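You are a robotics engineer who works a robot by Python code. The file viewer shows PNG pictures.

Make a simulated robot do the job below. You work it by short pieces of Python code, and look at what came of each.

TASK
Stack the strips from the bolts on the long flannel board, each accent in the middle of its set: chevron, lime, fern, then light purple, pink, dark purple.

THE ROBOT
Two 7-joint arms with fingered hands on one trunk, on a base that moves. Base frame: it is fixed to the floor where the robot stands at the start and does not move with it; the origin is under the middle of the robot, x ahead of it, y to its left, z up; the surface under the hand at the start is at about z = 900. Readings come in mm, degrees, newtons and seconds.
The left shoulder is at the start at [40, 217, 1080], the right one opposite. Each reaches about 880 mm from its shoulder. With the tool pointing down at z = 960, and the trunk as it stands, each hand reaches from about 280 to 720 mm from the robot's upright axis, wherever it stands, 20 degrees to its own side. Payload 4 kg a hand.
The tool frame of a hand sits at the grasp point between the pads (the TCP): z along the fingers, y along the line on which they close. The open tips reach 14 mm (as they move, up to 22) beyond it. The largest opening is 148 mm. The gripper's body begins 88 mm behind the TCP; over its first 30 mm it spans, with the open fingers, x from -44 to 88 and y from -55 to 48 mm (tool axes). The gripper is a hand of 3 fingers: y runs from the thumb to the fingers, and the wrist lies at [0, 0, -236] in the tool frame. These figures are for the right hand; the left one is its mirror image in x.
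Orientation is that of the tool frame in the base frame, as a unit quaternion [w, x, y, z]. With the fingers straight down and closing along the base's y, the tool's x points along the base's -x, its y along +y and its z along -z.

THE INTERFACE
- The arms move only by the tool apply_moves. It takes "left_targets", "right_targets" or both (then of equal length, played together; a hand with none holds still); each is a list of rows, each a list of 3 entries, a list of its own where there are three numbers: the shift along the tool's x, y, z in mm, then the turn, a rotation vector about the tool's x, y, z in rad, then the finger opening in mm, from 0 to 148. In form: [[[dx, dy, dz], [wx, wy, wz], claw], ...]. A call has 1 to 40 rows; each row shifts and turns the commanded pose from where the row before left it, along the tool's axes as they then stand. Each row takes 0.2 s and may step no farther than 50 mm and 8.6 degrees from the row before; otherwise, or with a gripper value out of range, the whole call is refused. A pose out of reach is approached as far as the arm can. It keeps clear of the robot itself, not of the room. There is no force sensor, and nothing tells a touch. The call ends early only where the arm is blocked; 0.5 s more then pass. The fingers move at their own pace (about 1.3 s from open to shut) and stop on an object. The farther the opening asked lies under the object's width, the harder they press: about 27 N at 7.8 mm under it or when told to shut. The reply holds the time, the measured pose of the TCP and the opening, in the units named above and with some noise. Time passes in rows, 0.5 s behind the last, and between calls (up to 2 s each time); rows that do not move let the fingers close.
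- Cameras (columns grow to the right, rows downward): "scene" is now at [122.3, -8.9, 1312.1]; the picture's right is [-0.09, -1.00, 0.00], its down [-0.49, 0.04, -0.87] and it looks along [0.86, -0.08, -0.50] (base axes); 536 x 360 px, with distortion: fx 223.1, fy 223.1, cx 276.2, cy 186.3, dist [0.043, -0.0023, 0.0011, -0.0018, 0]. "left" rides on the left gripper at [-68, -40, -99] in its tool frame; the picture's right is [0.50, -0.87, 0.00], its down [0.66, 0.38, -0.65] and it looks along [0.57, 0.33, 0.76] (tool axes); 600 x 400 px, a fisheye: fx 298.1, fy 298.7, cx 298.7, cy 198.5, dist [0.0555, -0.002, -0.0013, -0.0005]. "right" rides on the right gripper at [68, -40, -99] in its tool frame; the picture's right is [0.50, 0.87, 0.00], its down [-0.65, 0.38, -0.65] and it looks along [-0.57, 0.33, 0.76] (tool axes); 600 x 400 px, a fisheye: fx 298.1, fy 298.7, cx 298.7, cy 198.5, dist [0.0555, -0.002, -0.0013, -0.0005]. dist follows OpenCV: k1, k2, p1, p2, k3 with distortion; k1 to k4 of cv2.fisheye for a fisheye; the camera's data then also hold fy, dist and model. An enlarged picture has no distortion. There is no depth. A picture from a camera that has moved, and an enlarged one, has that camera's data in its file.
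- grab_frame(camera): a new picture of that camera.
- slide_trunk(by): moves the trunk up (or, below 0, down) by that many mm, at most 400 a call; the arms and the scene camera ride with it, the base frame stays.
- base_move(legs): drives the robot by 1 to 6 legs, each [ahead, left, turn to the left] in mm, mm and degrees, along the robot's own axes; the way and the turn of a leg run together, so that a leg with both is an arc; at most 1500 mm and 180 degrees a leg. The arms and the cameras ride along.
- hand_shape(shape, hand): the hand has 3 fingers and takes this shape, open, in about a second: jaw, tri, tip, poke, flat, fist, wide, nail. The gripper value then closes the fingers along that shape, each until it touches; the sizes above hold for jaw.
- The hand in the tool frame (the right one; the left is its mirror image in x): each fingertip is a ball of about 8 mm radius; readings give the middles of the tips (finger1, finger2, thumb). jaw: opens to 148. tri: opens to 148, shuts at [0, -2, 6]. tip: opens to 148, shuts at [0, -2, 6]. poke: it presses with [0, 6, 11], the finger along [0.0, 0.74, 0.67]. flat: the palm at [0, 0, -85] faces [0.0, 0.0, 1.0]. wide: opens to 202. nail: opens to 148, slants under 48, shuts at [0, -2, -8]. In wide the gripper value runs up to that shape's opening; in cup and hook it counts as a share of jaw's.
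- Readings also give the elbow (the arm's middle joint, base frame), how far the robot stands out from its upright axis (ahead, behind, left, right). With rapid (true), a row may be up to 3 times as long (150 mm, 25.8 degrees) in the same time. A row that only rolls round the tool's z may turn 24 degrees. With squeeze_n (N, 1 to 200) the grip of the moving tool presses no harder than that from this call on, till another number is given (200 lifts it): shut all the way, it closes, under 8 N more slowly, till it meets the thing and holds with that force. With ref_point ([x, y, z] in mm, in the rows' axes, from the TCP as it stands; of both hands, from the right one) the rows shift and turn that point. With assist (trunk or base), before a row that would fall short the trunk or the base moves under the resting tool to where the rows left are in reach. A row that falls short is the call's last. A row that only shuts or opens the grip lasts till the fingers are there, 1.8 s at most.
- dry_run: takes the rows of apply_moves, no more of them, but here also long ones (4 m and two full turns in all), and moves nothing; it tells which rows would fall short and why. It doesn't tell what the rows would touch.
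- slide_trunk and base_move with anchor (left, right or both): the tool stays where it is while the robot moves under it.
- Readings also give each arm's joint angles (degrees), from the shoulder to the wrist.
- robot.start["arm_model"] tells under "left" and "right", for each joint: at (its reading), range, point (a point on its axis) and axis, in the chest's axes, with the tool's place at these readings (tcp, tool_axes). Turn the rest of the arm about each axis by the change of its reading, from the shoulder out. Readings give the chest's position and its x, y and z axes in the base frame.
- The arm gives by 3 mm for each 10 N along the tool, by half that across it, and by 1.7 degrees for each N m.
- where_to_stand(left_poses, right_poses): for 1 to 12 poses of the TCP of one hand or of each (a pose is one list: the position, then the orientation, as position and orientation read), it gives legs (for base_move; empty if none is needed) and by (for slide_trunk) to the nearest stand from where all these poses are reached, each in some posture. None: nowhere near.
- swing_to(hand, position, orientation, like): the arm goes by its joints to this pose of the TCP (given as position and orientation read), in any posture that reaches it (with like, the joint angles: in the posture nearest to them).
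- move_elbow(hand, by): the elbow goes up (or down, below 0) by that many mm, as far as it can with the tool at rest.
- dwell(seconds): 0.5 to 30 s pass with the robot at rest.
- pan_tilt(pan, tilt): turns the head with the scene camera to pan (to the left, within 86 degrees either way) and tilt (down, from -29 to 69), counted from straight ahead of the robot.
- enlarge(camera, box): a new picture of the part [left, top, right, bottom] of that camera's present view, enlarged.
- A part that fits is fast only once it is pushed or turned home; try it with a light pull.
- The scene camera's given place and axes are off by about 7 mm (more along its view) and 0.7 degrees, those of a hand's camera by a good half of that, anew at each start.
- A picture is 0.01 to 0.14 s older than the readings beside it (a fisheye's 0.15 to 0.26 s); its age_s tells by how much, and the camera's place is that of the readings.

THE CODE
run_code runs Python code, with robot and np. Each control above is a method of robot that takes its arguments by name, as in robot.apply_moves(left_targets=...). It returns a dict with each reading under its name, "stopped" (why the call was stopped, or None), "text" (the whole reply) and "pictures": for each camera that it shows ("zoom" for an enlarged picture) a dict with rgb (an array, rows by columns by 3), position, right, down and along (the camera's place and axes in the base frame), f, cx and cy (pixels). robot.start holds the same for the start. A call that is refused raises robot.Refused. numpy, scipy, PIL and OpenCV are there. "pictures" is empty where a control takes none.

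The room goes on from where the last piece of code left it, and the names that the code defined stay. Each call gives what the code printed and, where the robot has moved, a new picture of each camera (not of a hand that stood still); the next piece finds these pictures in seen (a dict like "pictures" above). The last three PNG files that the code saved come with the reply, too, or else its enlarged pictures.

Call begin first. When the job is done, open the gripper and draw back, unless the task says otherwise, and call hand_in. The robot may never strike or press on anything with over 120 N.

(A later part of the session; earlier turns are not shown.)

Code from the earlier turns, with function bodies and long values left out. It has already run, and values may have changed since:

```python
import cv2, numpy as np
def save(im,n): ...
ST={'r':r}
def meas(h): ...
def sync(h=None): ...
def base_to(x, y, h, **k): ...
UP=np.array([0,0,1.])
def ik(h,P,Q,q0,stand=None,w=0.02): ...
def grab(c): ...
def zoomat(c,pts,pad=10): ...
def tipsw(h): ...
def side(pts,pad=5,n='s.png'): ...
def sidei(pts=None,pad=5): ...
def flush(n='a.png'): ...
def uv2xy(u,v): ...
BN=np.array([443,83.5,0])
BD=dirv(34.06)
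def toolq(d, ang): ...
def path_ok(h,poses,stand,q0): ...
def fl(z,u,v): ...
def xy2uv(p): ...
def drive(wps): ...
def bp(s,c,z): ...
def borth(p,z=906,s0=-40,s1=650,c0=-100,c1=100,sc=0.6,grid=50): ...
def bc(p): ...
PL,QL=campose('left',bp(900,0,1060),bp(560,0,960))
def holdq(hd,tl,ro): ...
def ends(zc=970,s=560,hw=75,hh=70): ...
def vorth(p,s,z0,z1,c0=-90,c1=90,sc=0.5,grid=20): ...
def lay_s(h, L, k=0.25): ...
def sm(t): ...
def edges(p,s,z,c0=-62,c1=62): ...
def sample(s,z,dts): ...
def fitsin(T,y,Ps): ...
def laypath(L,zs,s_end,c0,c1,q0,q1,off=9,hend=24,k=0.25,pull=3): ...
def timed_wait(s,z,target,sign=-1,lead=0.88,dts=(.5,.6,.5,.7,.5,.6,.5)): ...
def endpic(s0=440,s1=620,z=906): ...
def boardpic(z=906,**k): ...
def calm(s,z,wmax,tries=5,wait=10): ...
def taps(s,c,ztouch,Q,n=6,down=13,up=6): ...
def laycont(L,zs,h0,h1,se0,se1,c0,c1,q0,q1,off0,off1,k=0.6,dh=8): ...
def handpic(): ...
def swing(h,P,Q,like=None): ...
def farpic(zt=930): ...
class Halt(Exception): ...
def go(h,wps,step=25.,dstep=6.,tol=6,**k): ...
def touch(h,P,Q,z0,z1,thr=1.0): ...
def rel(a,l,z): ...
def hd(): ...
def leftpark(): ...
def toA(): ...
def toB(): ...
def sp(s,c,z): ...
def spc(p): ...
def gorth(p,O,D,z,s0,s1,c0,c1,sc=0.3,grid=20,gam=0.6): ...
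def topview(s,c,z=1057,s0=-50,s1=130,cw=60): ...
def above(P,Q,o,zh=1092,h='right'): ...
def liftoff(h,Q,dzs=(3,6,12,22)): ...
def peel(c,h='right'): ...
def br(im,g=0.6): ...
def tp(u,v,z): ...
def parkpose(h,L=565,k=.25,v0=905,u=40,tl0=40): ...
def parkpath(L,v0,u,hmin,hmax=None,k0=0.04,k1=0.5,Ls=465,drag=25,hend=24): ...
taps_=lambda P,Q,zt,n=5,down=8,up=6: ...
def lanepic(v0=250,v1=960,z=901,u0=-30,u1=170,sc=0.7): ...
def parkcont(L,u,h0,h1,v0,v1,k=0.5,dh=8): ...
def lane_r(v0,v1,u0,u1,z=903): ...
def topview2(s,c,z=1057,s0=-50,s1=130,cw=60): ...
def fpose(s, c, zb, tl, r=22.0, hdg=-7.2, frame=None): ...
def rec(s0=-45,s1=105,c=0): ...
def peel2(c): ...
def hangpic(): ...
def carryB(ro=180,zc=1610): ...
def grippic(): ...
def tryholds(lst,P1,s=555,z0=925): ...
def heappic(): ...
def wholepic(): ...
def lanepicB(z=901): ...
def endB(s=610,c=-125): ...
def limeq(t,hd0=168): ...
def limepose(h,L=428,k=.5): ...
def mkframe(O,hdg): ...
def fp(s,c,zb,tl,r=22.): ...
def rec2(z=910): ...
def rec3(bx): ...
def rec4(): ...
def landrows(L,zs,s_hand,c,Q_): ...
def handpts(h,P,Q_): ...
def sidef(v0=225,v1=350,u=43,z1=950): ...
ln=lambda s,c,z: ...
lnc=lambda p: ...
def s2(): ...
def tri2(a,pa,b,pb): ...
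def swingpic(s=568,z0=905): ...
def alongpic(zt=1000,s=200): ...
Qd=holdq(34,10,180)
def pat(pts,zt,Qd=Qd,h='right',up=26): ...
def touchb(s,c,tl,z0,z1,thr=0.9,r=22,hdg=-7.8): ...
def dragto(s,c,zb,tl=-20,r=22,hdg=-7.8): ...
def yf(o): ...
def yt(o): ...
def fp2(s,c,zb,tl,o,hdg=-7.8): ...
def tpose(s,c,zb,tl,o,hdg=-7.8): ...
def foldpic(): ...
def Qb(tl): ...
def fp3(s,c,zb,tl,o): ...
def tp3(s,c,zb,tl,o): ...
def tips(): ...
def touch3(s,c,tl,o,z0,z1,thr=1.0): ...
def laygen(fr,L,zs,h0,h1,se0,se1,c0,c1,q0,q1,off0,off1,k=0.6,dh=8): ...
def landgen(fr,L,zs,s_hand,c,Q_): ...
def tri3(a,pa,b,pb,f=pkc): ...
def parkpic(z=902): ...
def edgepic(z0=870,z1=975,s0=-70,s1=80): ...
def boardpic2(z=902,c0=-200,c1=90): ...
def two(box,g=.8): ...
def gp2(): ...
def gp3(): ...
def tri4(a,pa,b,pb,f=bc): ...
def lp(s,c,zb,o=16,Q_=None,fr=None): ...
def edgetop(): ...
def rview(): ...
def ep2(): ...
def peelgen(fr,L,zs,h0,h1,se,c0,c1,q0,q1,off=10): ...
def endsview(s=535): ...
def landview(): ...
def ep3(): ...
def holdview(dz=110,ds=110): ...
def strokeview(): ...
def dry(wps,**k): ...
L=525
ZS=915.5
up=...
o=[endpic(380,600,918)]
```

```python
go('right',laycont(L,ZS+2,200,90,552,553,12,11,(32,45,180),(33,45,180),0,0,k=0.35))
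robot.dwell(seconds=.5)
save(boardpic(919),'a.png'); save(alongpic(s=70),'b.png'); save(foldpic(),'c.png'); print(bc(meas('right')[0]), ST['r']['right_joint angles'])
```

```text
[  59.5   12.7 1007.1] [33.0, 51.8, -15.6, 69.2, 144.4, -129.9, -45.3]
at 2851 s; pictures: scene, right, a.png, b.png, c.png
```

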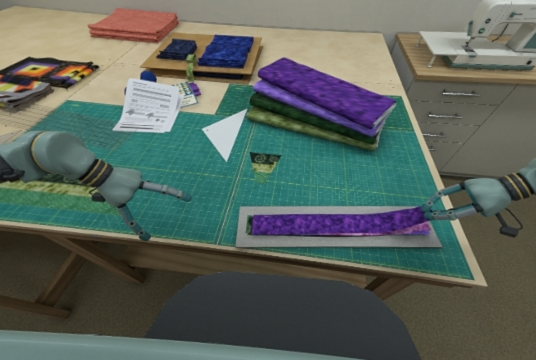

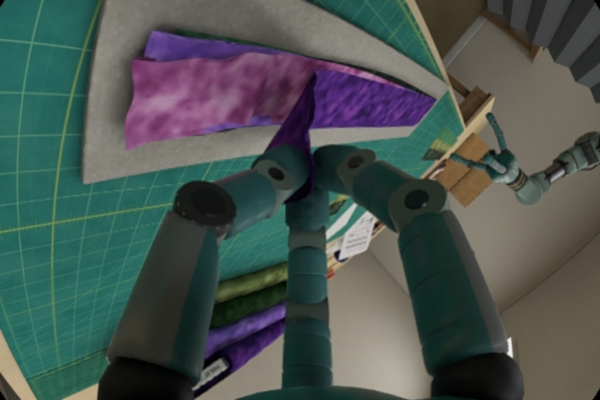

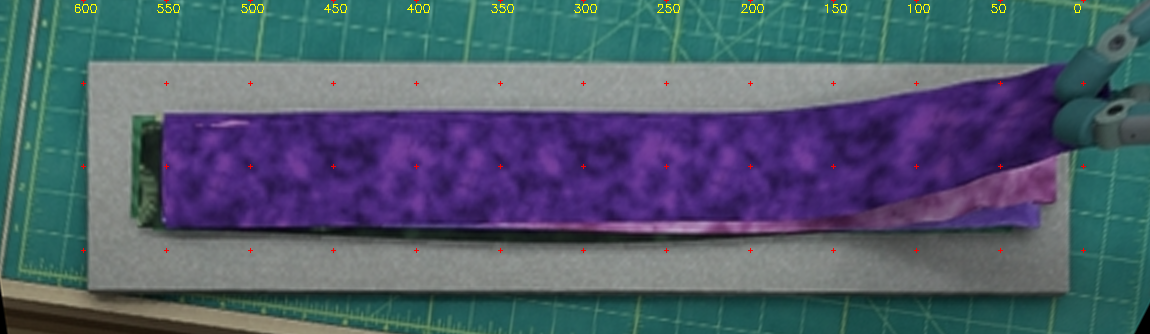

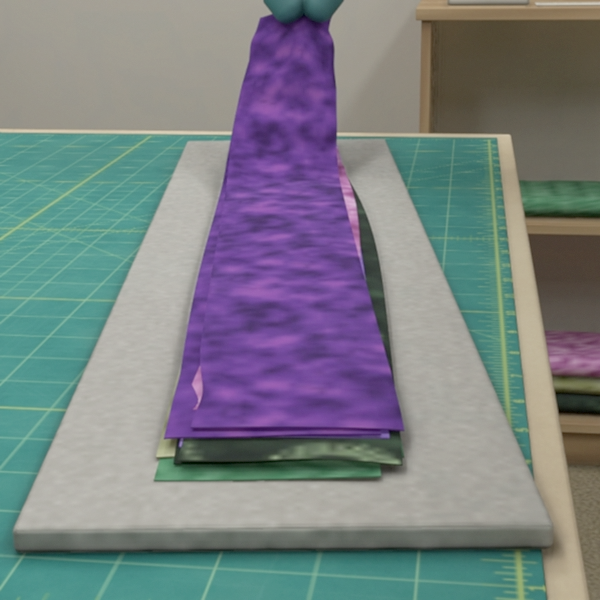

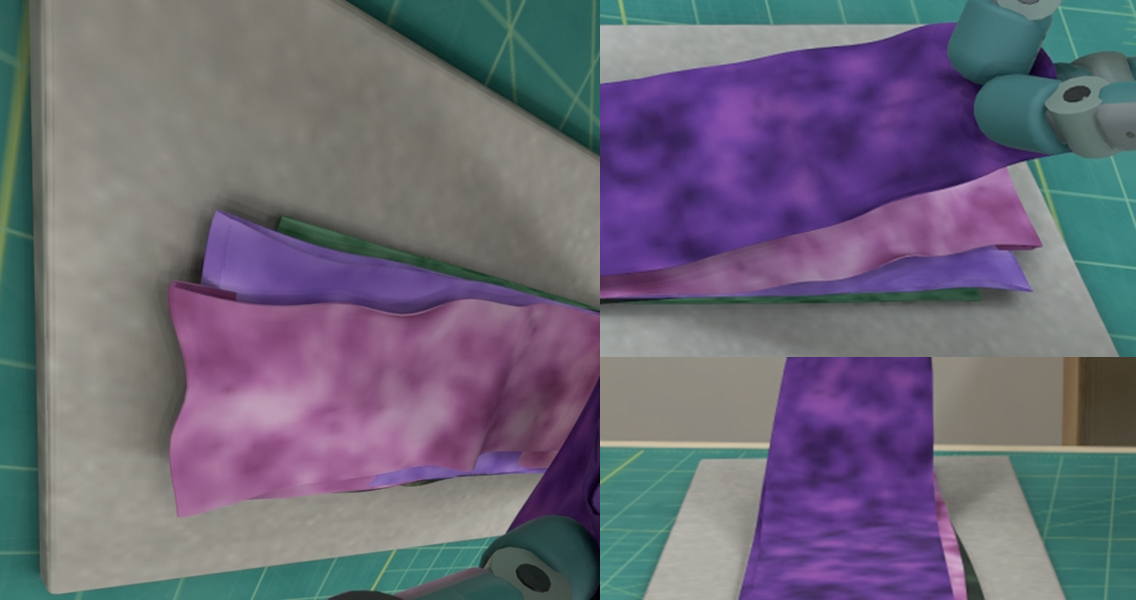

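```python
go('right',laycont(L,ZS+2,90,30,553,556,11,6,(33,45,180),(34,45,180),0,0,k=0.35,dh=6))
robot.dwell(seconds=.5)
save(boardpic(919),'a.png'); save(alongpic(s=50,zt=950),'b.png'); save(foldpic(),'c.png'); print(bc(meas('right')[0]), ST['r']['right_joint angles'])
```

```text
[ 36.    6.5 946.1] [36.0, 45.3, -12.7, 51.5, 136.5, -135.1, -56.9]
at 2854 s; pictures: scene, right, a.png, b.png, c.png
```

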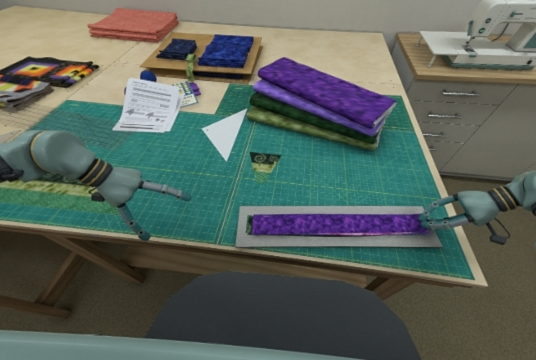

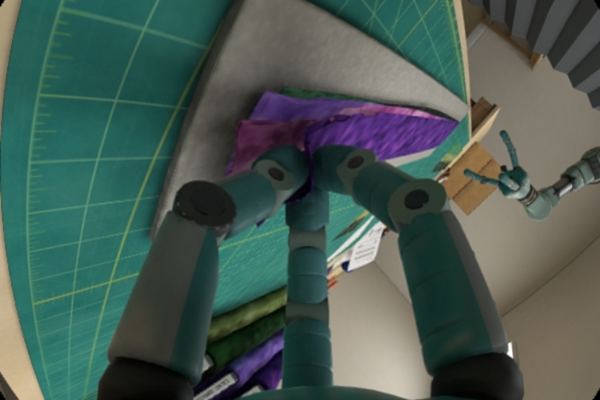

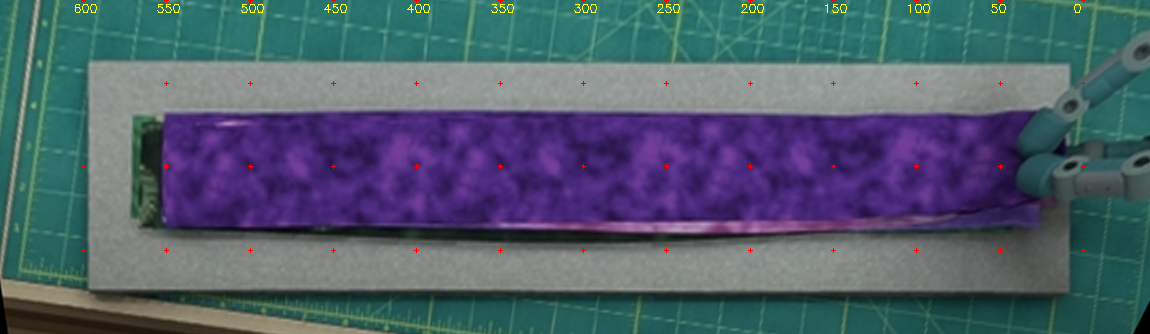

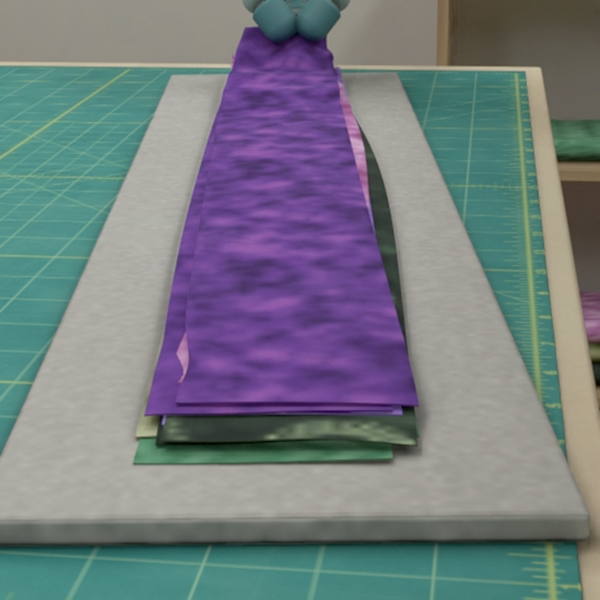

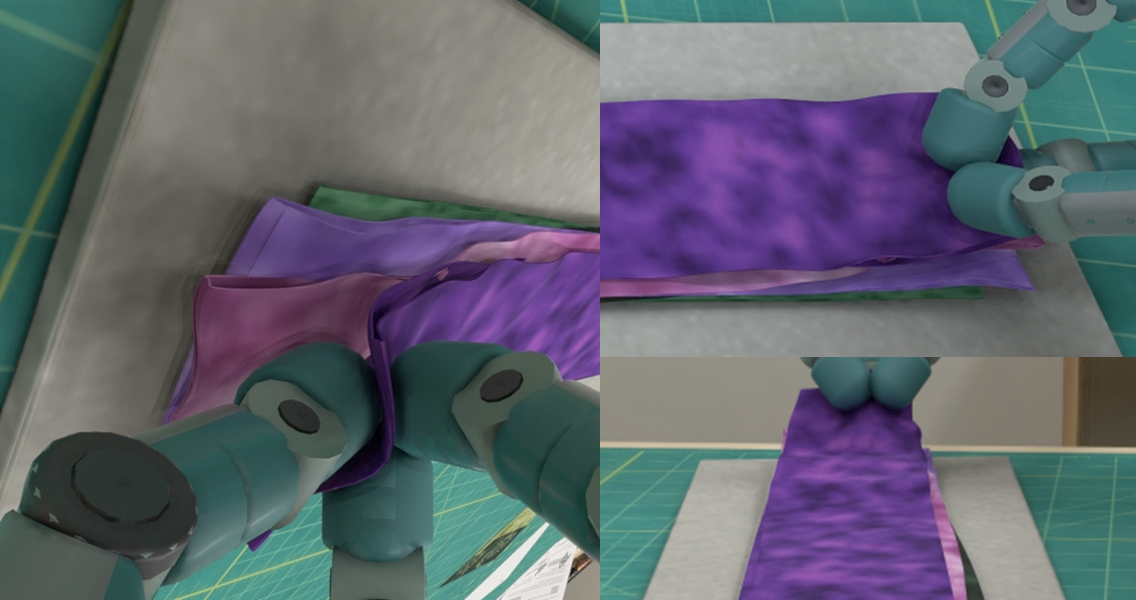

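```python
Qn=holdq(34,45,180)
p=bp(35,6,948)
go('right',[(p,Qn,None,1)])
go('right',[(p,Qn,16,1),(p+UP*1,Qn,20,2)])
save(foldpic(),'a.png')
go('right',[(bp(27,6,953),Qn,20,2),(bp(18,6,958),Qn,20,2)],step=6)
save(foldpic(),'b.png')
go('right',[(bp(8,7,976),Qn,22),(bp(0,10,1012),holdq(34,30,180),22)],step=10)
save(boardpic(919),'c.png')
```

```text
at 2859 s; pictures: scene, right, a.png, b.png, c.png
```

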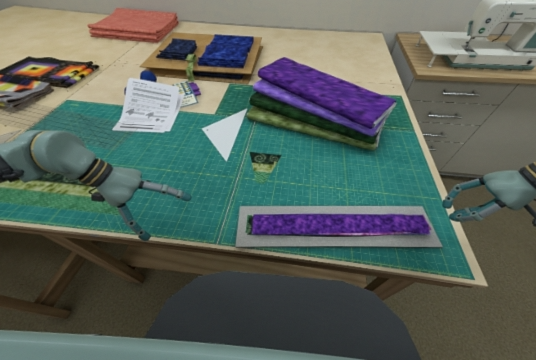

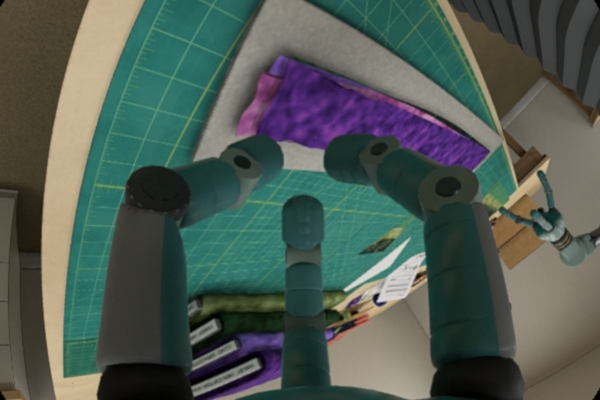

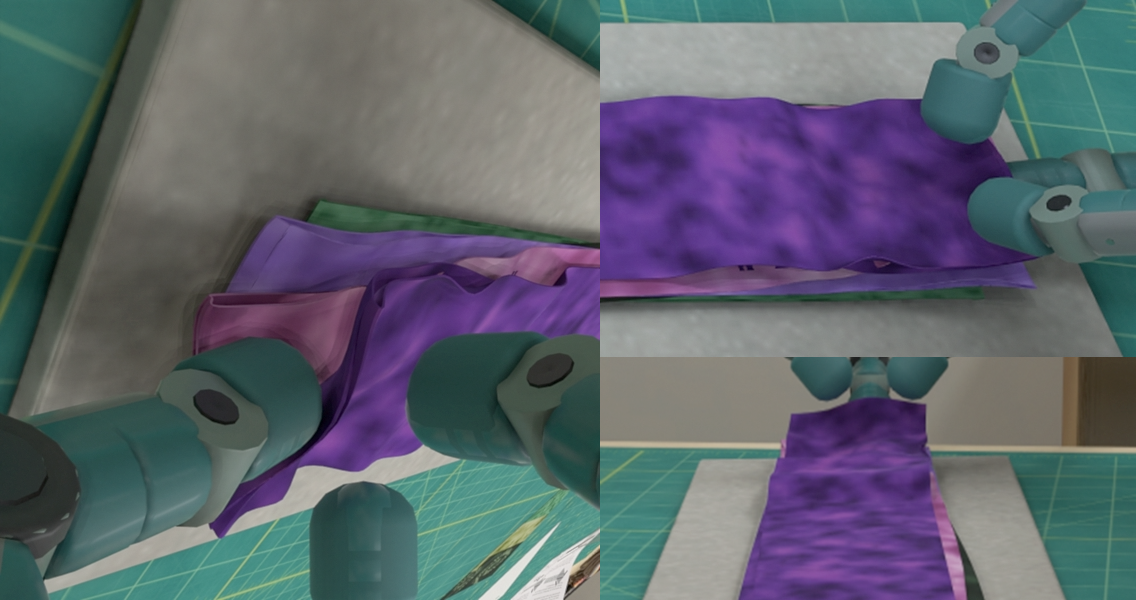

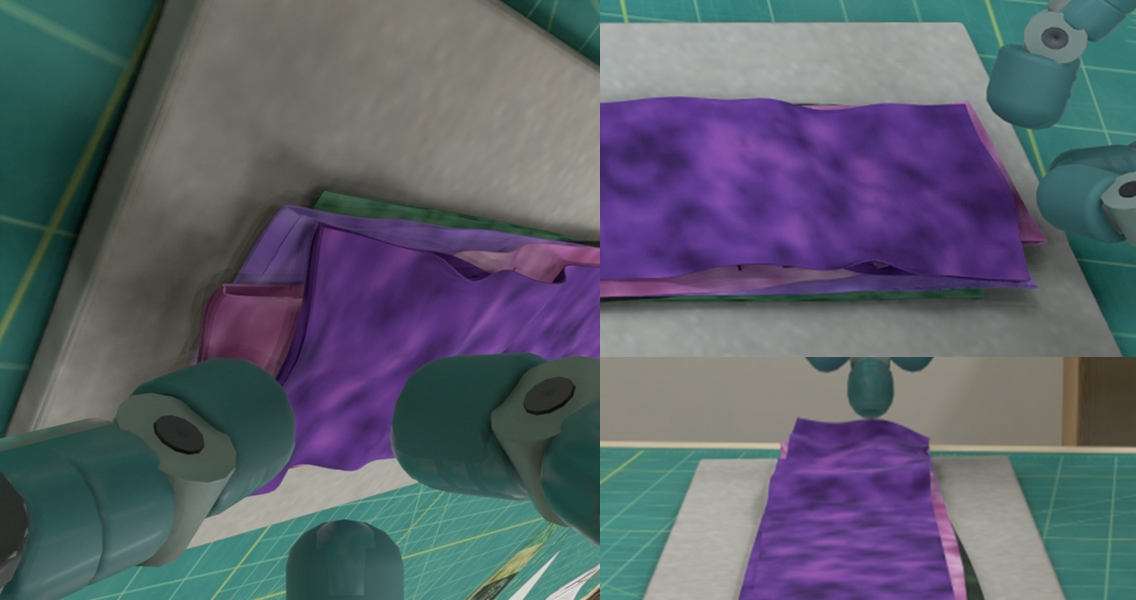

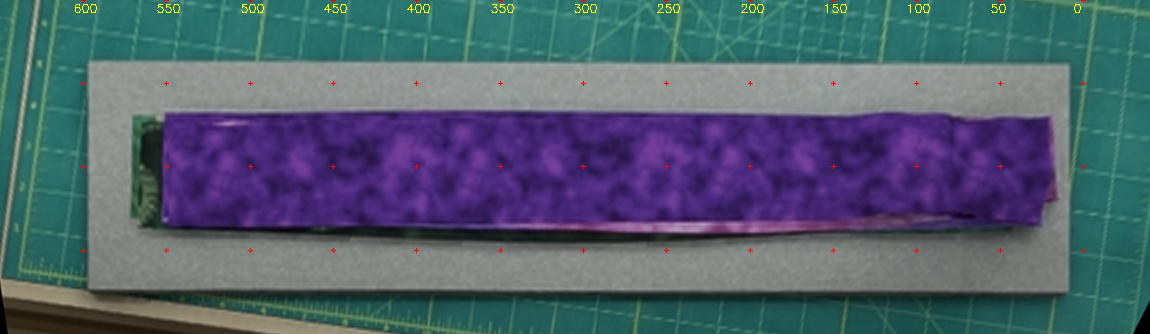

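```python
go('right',[(bp(50,0,990),Qd,22)],step=12)
pat([(115,2),(80,2),(50,-8),(48,12)],939)
go('right',[(bp(20,10,1015),holdq(34,30,180),22)],step=15)
save(foldpic(),'a.png'); save(boardpic(919),'b.png'); save(alongpic(s=50,zt=950),'c.png')
```

```text
[115.    1.8 938.6] [ 78.7   0.7 940.7] [ 50.4  -9.3 940.2] [ 48.7  11.3 937.9]
at 2879 s; pictures: scene, right, a.png, b.png, c.png
```

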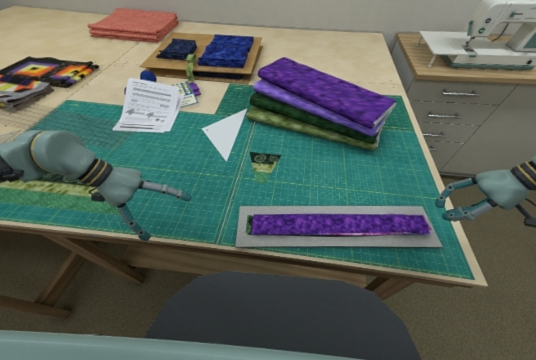

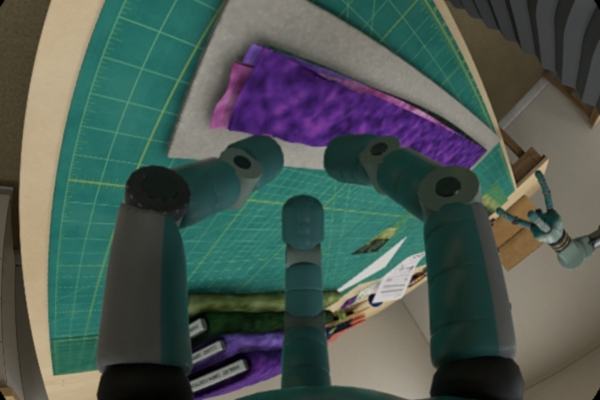

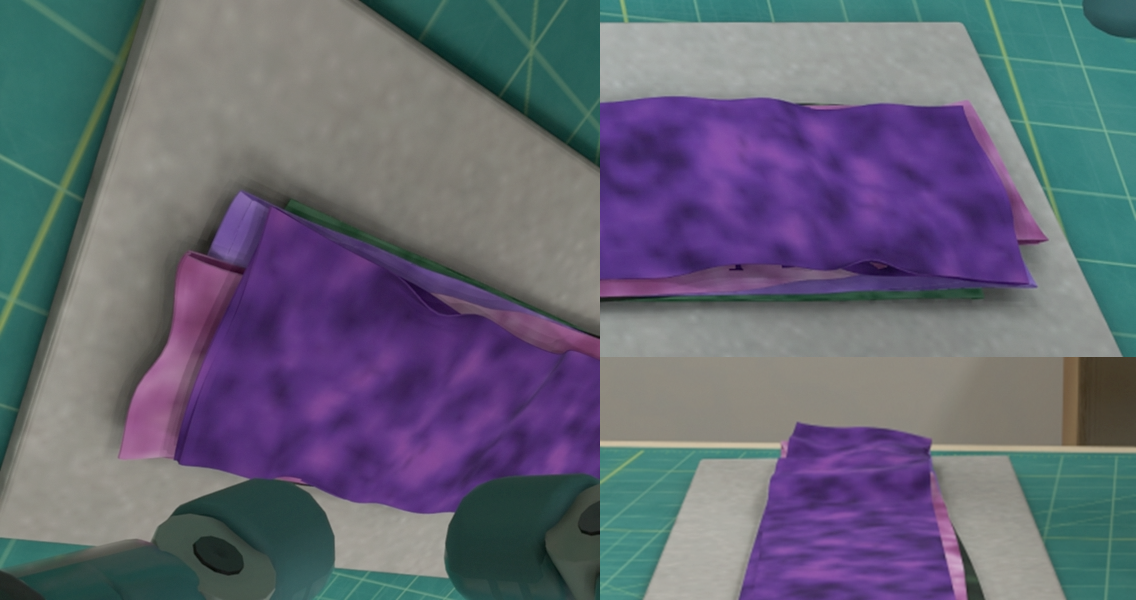

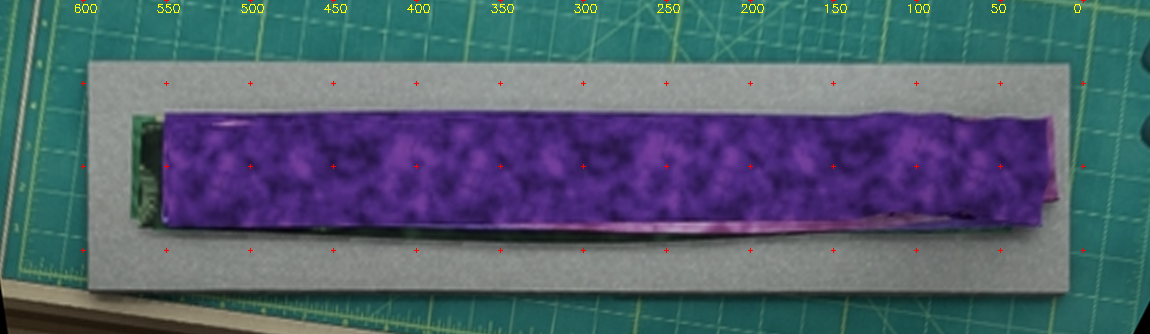

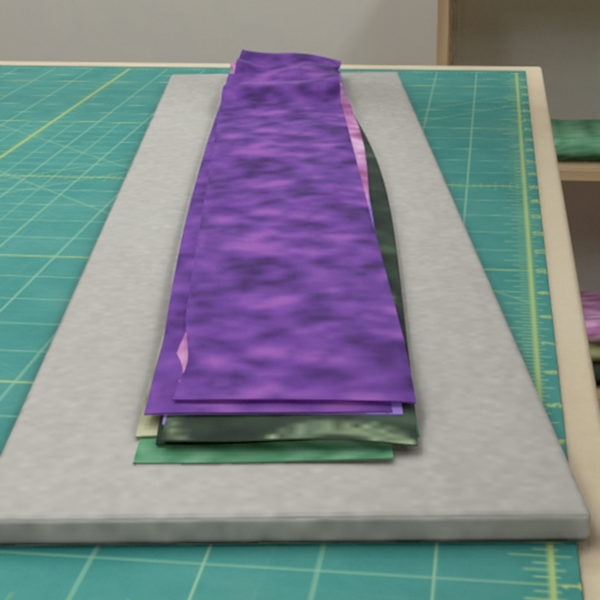

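```python
go('right',[(bp(0,10,1040),holdq(34,35,180),120)],step=15)
r=base_to(*uv2xy(300,-345),-61.5,anchor='both'); print(r['stopped'],xy2uv(r['robot x, y, heading'])); sync()
qr=ST['r']['right_joint angles']
for P_,Q_ in ((bp(-40,-20,1000),holdq(34,55,180)),(bp(-40,-20,985),holdq(30,65,180))):
    print(np.round([bc(x) for x in handpts('right',P_,Q_)]).tolist(), ik('right',P_,Q_,qr))
```

```text
None [ 304.  -342.8]
[[-11.0, 51.0, 1030.0], [-12.0, -91.0, 1030.0], [-82.0, -20.0, 929.0], [-144.0, 48.0, 1024.0], [-153.0, 68.0, 1012.0], [-233.0, -20.0, 1135.0], [-94.0, -64.0, 1097.0], [-45.0, 59.0, 1063.0], [-45.0, -99.0, 1063.0], [-124.0, -20.0, 949.0]] (array([  41.7,   38.6,  -17.1,   55.6,  143.5, -132.2,  -46.2]), np.float64(0.019421228535753204), 20.4592692280593)
[[-12.0, 49.0, 1020.0], [-22.0, -92.0, 1020.0], [-69.0, -18.0, 908.0], [-142.0, 55.0, 991.0], [-147.0, 76.0, 977.0], [-253.0, -5.0, 1085.0], [-113.0, -59.0, 1071.0], [-50.0, 60.0, 1046.0], [-61.0, -98.0, 1046.0], [-114.0, -15.0, 920.0]] (array([  40. ,   36.2,  -12.3,   45.6,  147.4, -132.7,  -51.8]), np.float64(0.028444660919781782), 16.586622051116706)
at 2884 s; pictures: scene, right
```

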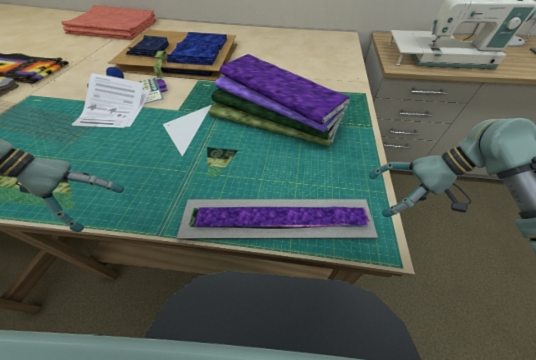

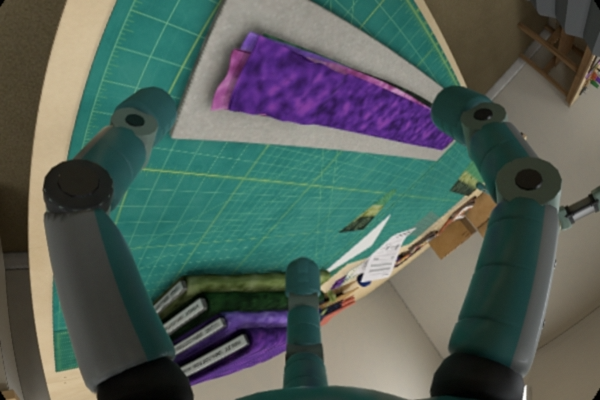

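```python
P_,Q_=bp(-55,-25,970),holdq(30,70,180)
print(np.round([bc(x) for x in handpts('right',P_,Q_)]).tolist(), ik('right',P_,Q_,ST['r']['right_joint angles']))
go('right',[(bp(-30,-10,1030),holdq(32,50,180),45),(P_,Q_)],step=12,dstep=3); robot.dwell(seconds=.5)
z=zoomat('right',[bp(10,-45,904),bp(10,45,904),bp(110,-45,935),bp(110,45,935)],3)
# turn the picture so that up is up
up_=np.array([UP@np.array(z['right']),UP@np.array(z['down'])]); ang=np.degrees(np.arctan2(up_[0],-up_[1]))
M=cv2.getRotationMatrix2D((300,300),ang,1.0); save(br(cv2.warpAffine(np.ascontiguousarray(z['rgb']),M,(600,600)),.7),'a.png')
zs=zoomat('scene',[bp(0,20,905),bp(300,45,905),bp(0,45,925),bp(300,20,925)],3); zs2=zoomat('scene',[bp(300,20,905),bp(600,45,905),bp(300,45,925),bp(600,20,925)],3)
save(br(np.hstack([zs2['rgb'],zs['rgb']]),.7),'b.png')
```

```text
[[-30.0, 44.0, 1006.0], [-40.0, -97.0, 1006.0], [-77.0, -23.0, 891.0], [-157.0, 50.0, 966.0], [-161.0, 71.0, 953.0], [-276.0, -9.0, 1051.0], [-135.0, -63.0, 1049.0], [-70.0, 55.0, 1030.0], [-81.0, -102.0, 1030.0], [-123.0, -20.0, 899.0]] (array([  53.3,   32. ,  -12.3,   12.7,  145. , -142.3,  -65.6]), np.float64(0.954360804838991), 10.66633538358808)
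at 2888 s; pictures: scene, right, a.png, b.png
```

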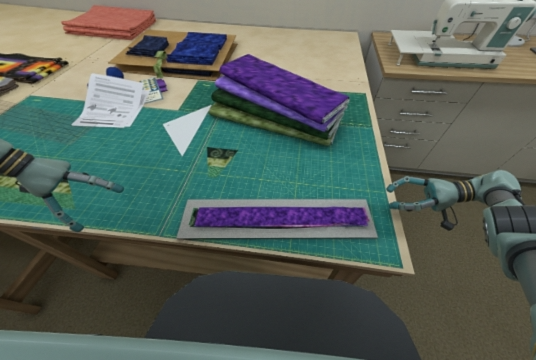

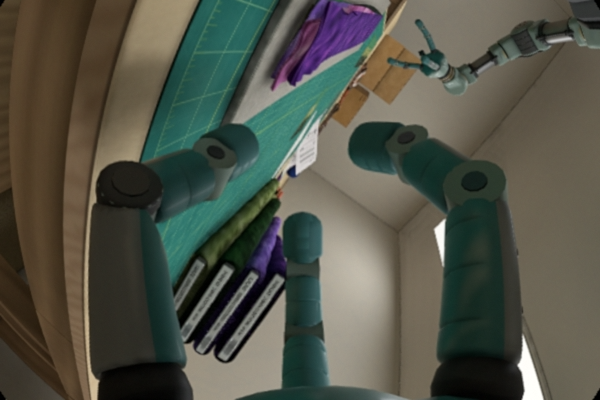

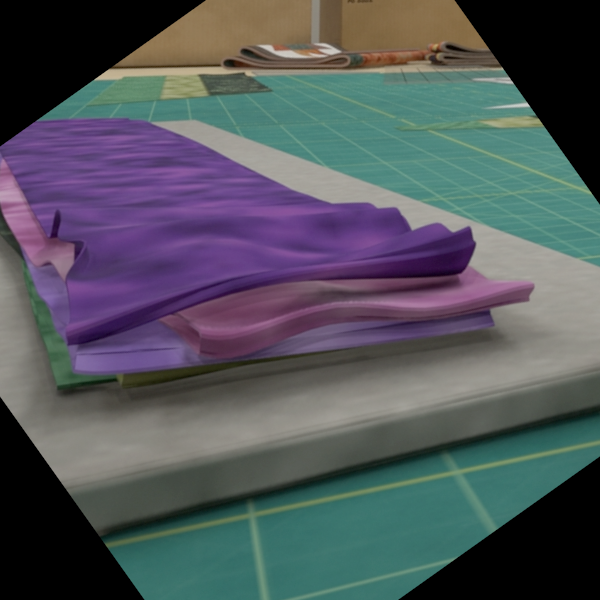

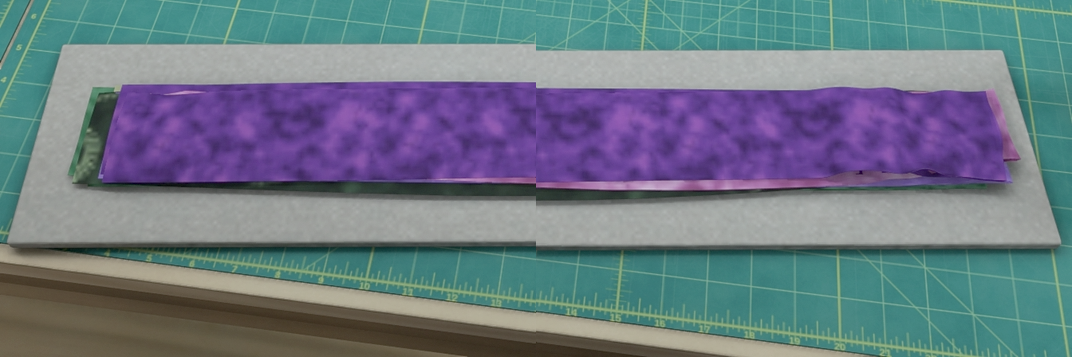

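```python
go('right',[(bp(-20,-5,1020),holdq(32,45,180),22),(bp(45,-10,985),Qd,22)],step=14,dstep=4)
pat([(44,-16),(75,-14),(105,-14),(100,14)],938)
go('right',[(bp(30,0,1000),holdq(34,25,180),22),(bp(-20,-5,1020),holdq(32,45,180),45),(bp(-50,-20,975),holdq(28,64,180))],step=14,dstep=4); robot.dwell(seconds=.5)
def lowview():
    z=zoomat('right',[bp(10,-45,904),bp(10,45,904),bp(110,-45,935),bp(110,45,935)],3)
    up_=np.array([UP@np.array(z['right']),UP@np.array(z['down'])]); ang=np.degrees(np.arctan2(up_[0],-up_[1]))
    M=cv2.getRotationMatrix2D((300,300),ang,1.0); return br(cv2.warpAffine(np.ascontiguousarray(z['rgb']),M,(600,600)),.7)
save(lowview(),'a.png'); save(boardpic(919),'b.png'); print(ST['r']['right_joint angles'])
```

```text
[ 43.6 -16.1 938.7] [ 73.2 -13.1 939. ] [104.5 -13.1 939.5] [100.6  15.1 938.3] [37.8, 34.2, -3.1, 46.9, 142.5, -137.0, -48.3]
at 2913 s; pictures: scene, right, a.png, b.png
```

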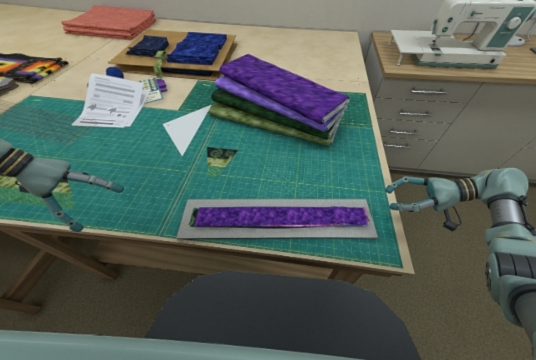

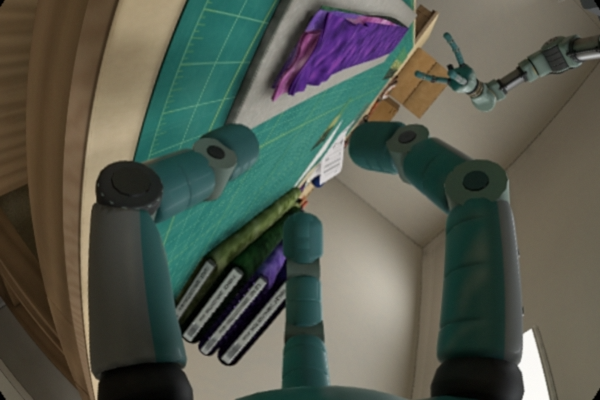

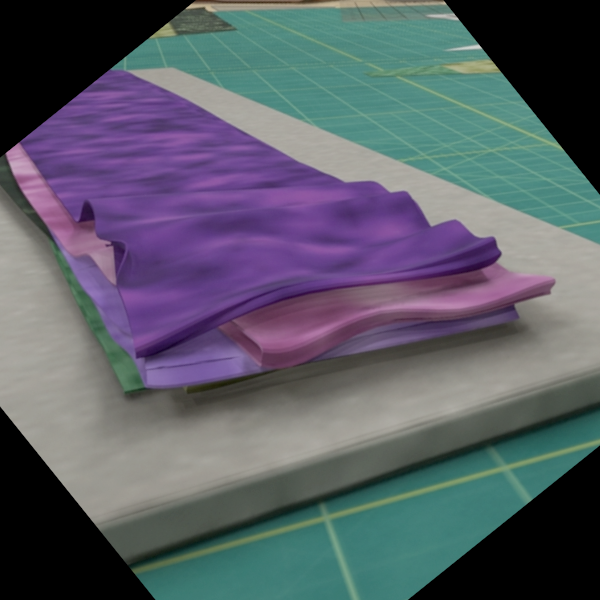

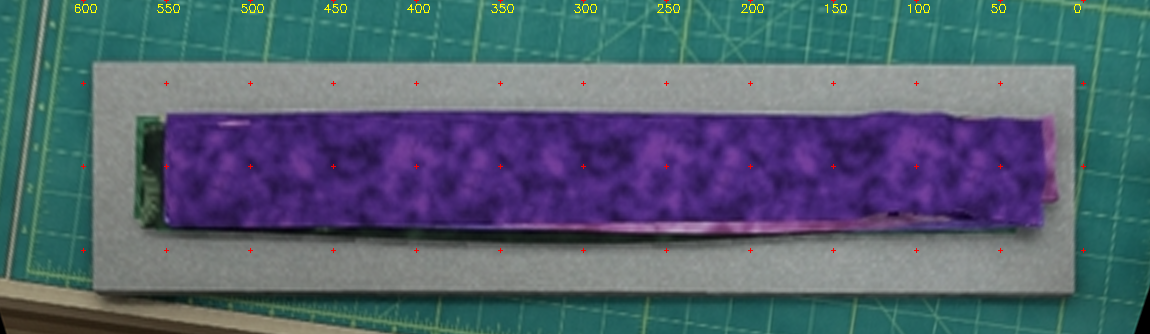

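```python
go('right',[(bp(-40,0,1060),holdq(30,45,180),60),(bp(-60,60,1150),holdq(28,40,180),148)],step=20,dstep=4)
go('left',[(PL+UP*150,QL,148)],step=25)
robot.dwell(seconds=3)
now=grab('scene'); st=robot.start['pictures']['scene']
A=gorth(st,BN,BD,902,-120,800,-750,130,sc=1.6,grid=100,gam=.8); B=gorth(now,BN,BD,902,-120,800,-750,130,sc=1.6,grid=100,gam=.8)
save(np.hstack([A,B]),'a.png'); save(cv2.resize(st['rgb'],(1072,720),interpolation=cv2.INTER_CUBIC),'b.png'); save(boardpic(919),'c.png')
print(ST['r']['left_opening'],ST['r']['right_opening'],bc(meas('left')[0]),bc(meas('right')[0]))
```

```text
146.1 147.9 [ 778.5    1.8 1168.9] [ -59.2   60.1 1149.2]
at 2920 s; pictures: scene, right, left, a.png, b.png, c.png
```

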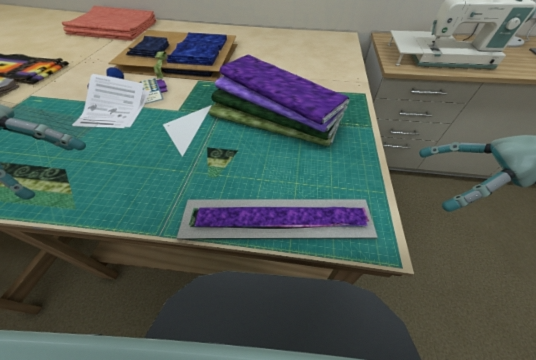

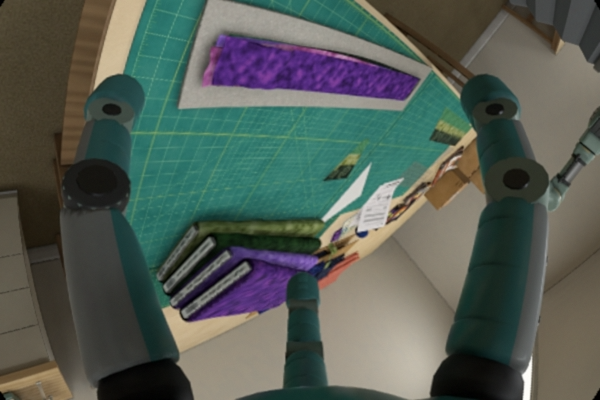

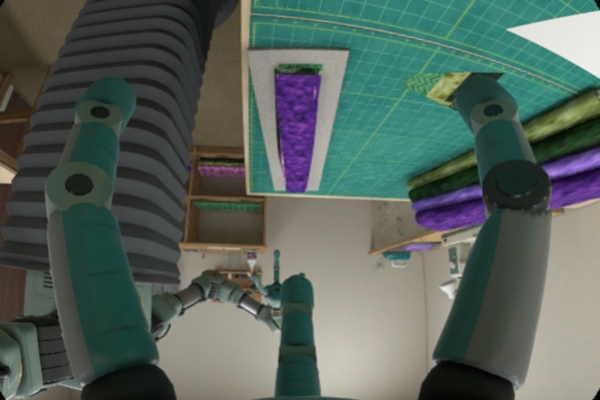

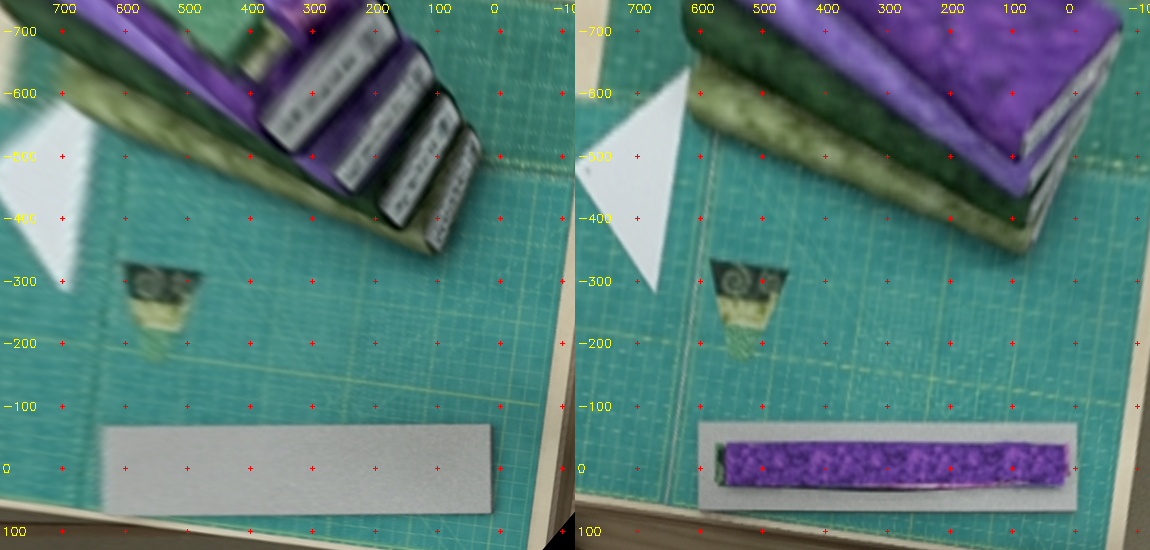

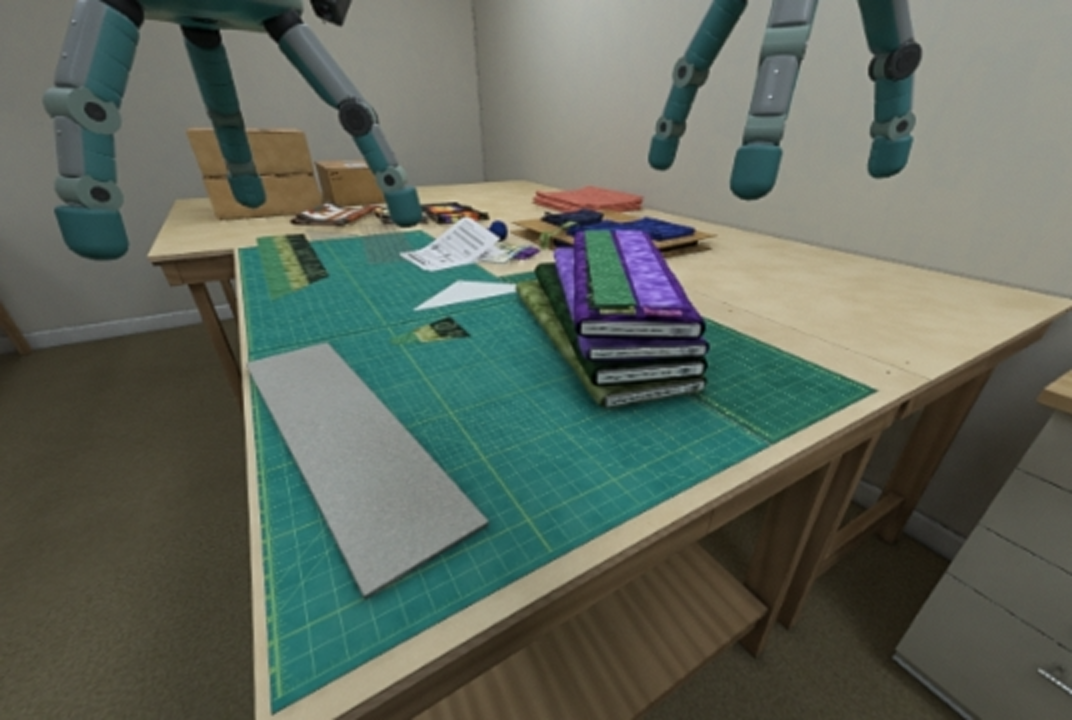

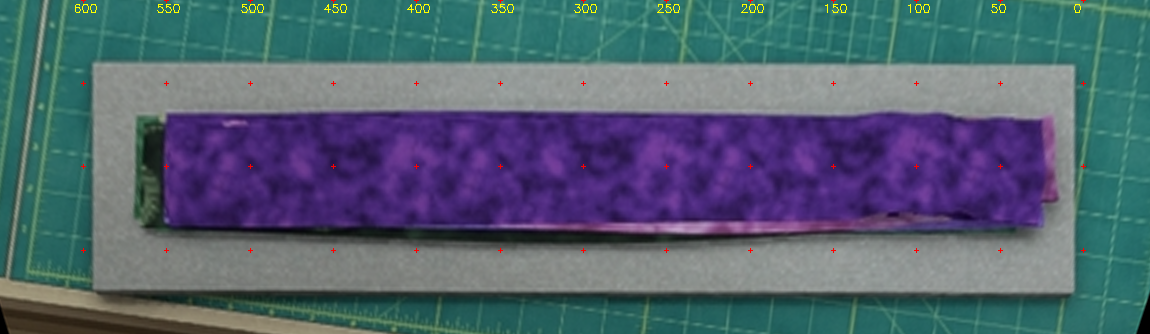

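Request:
hand_in()

```text
Handed in.
```

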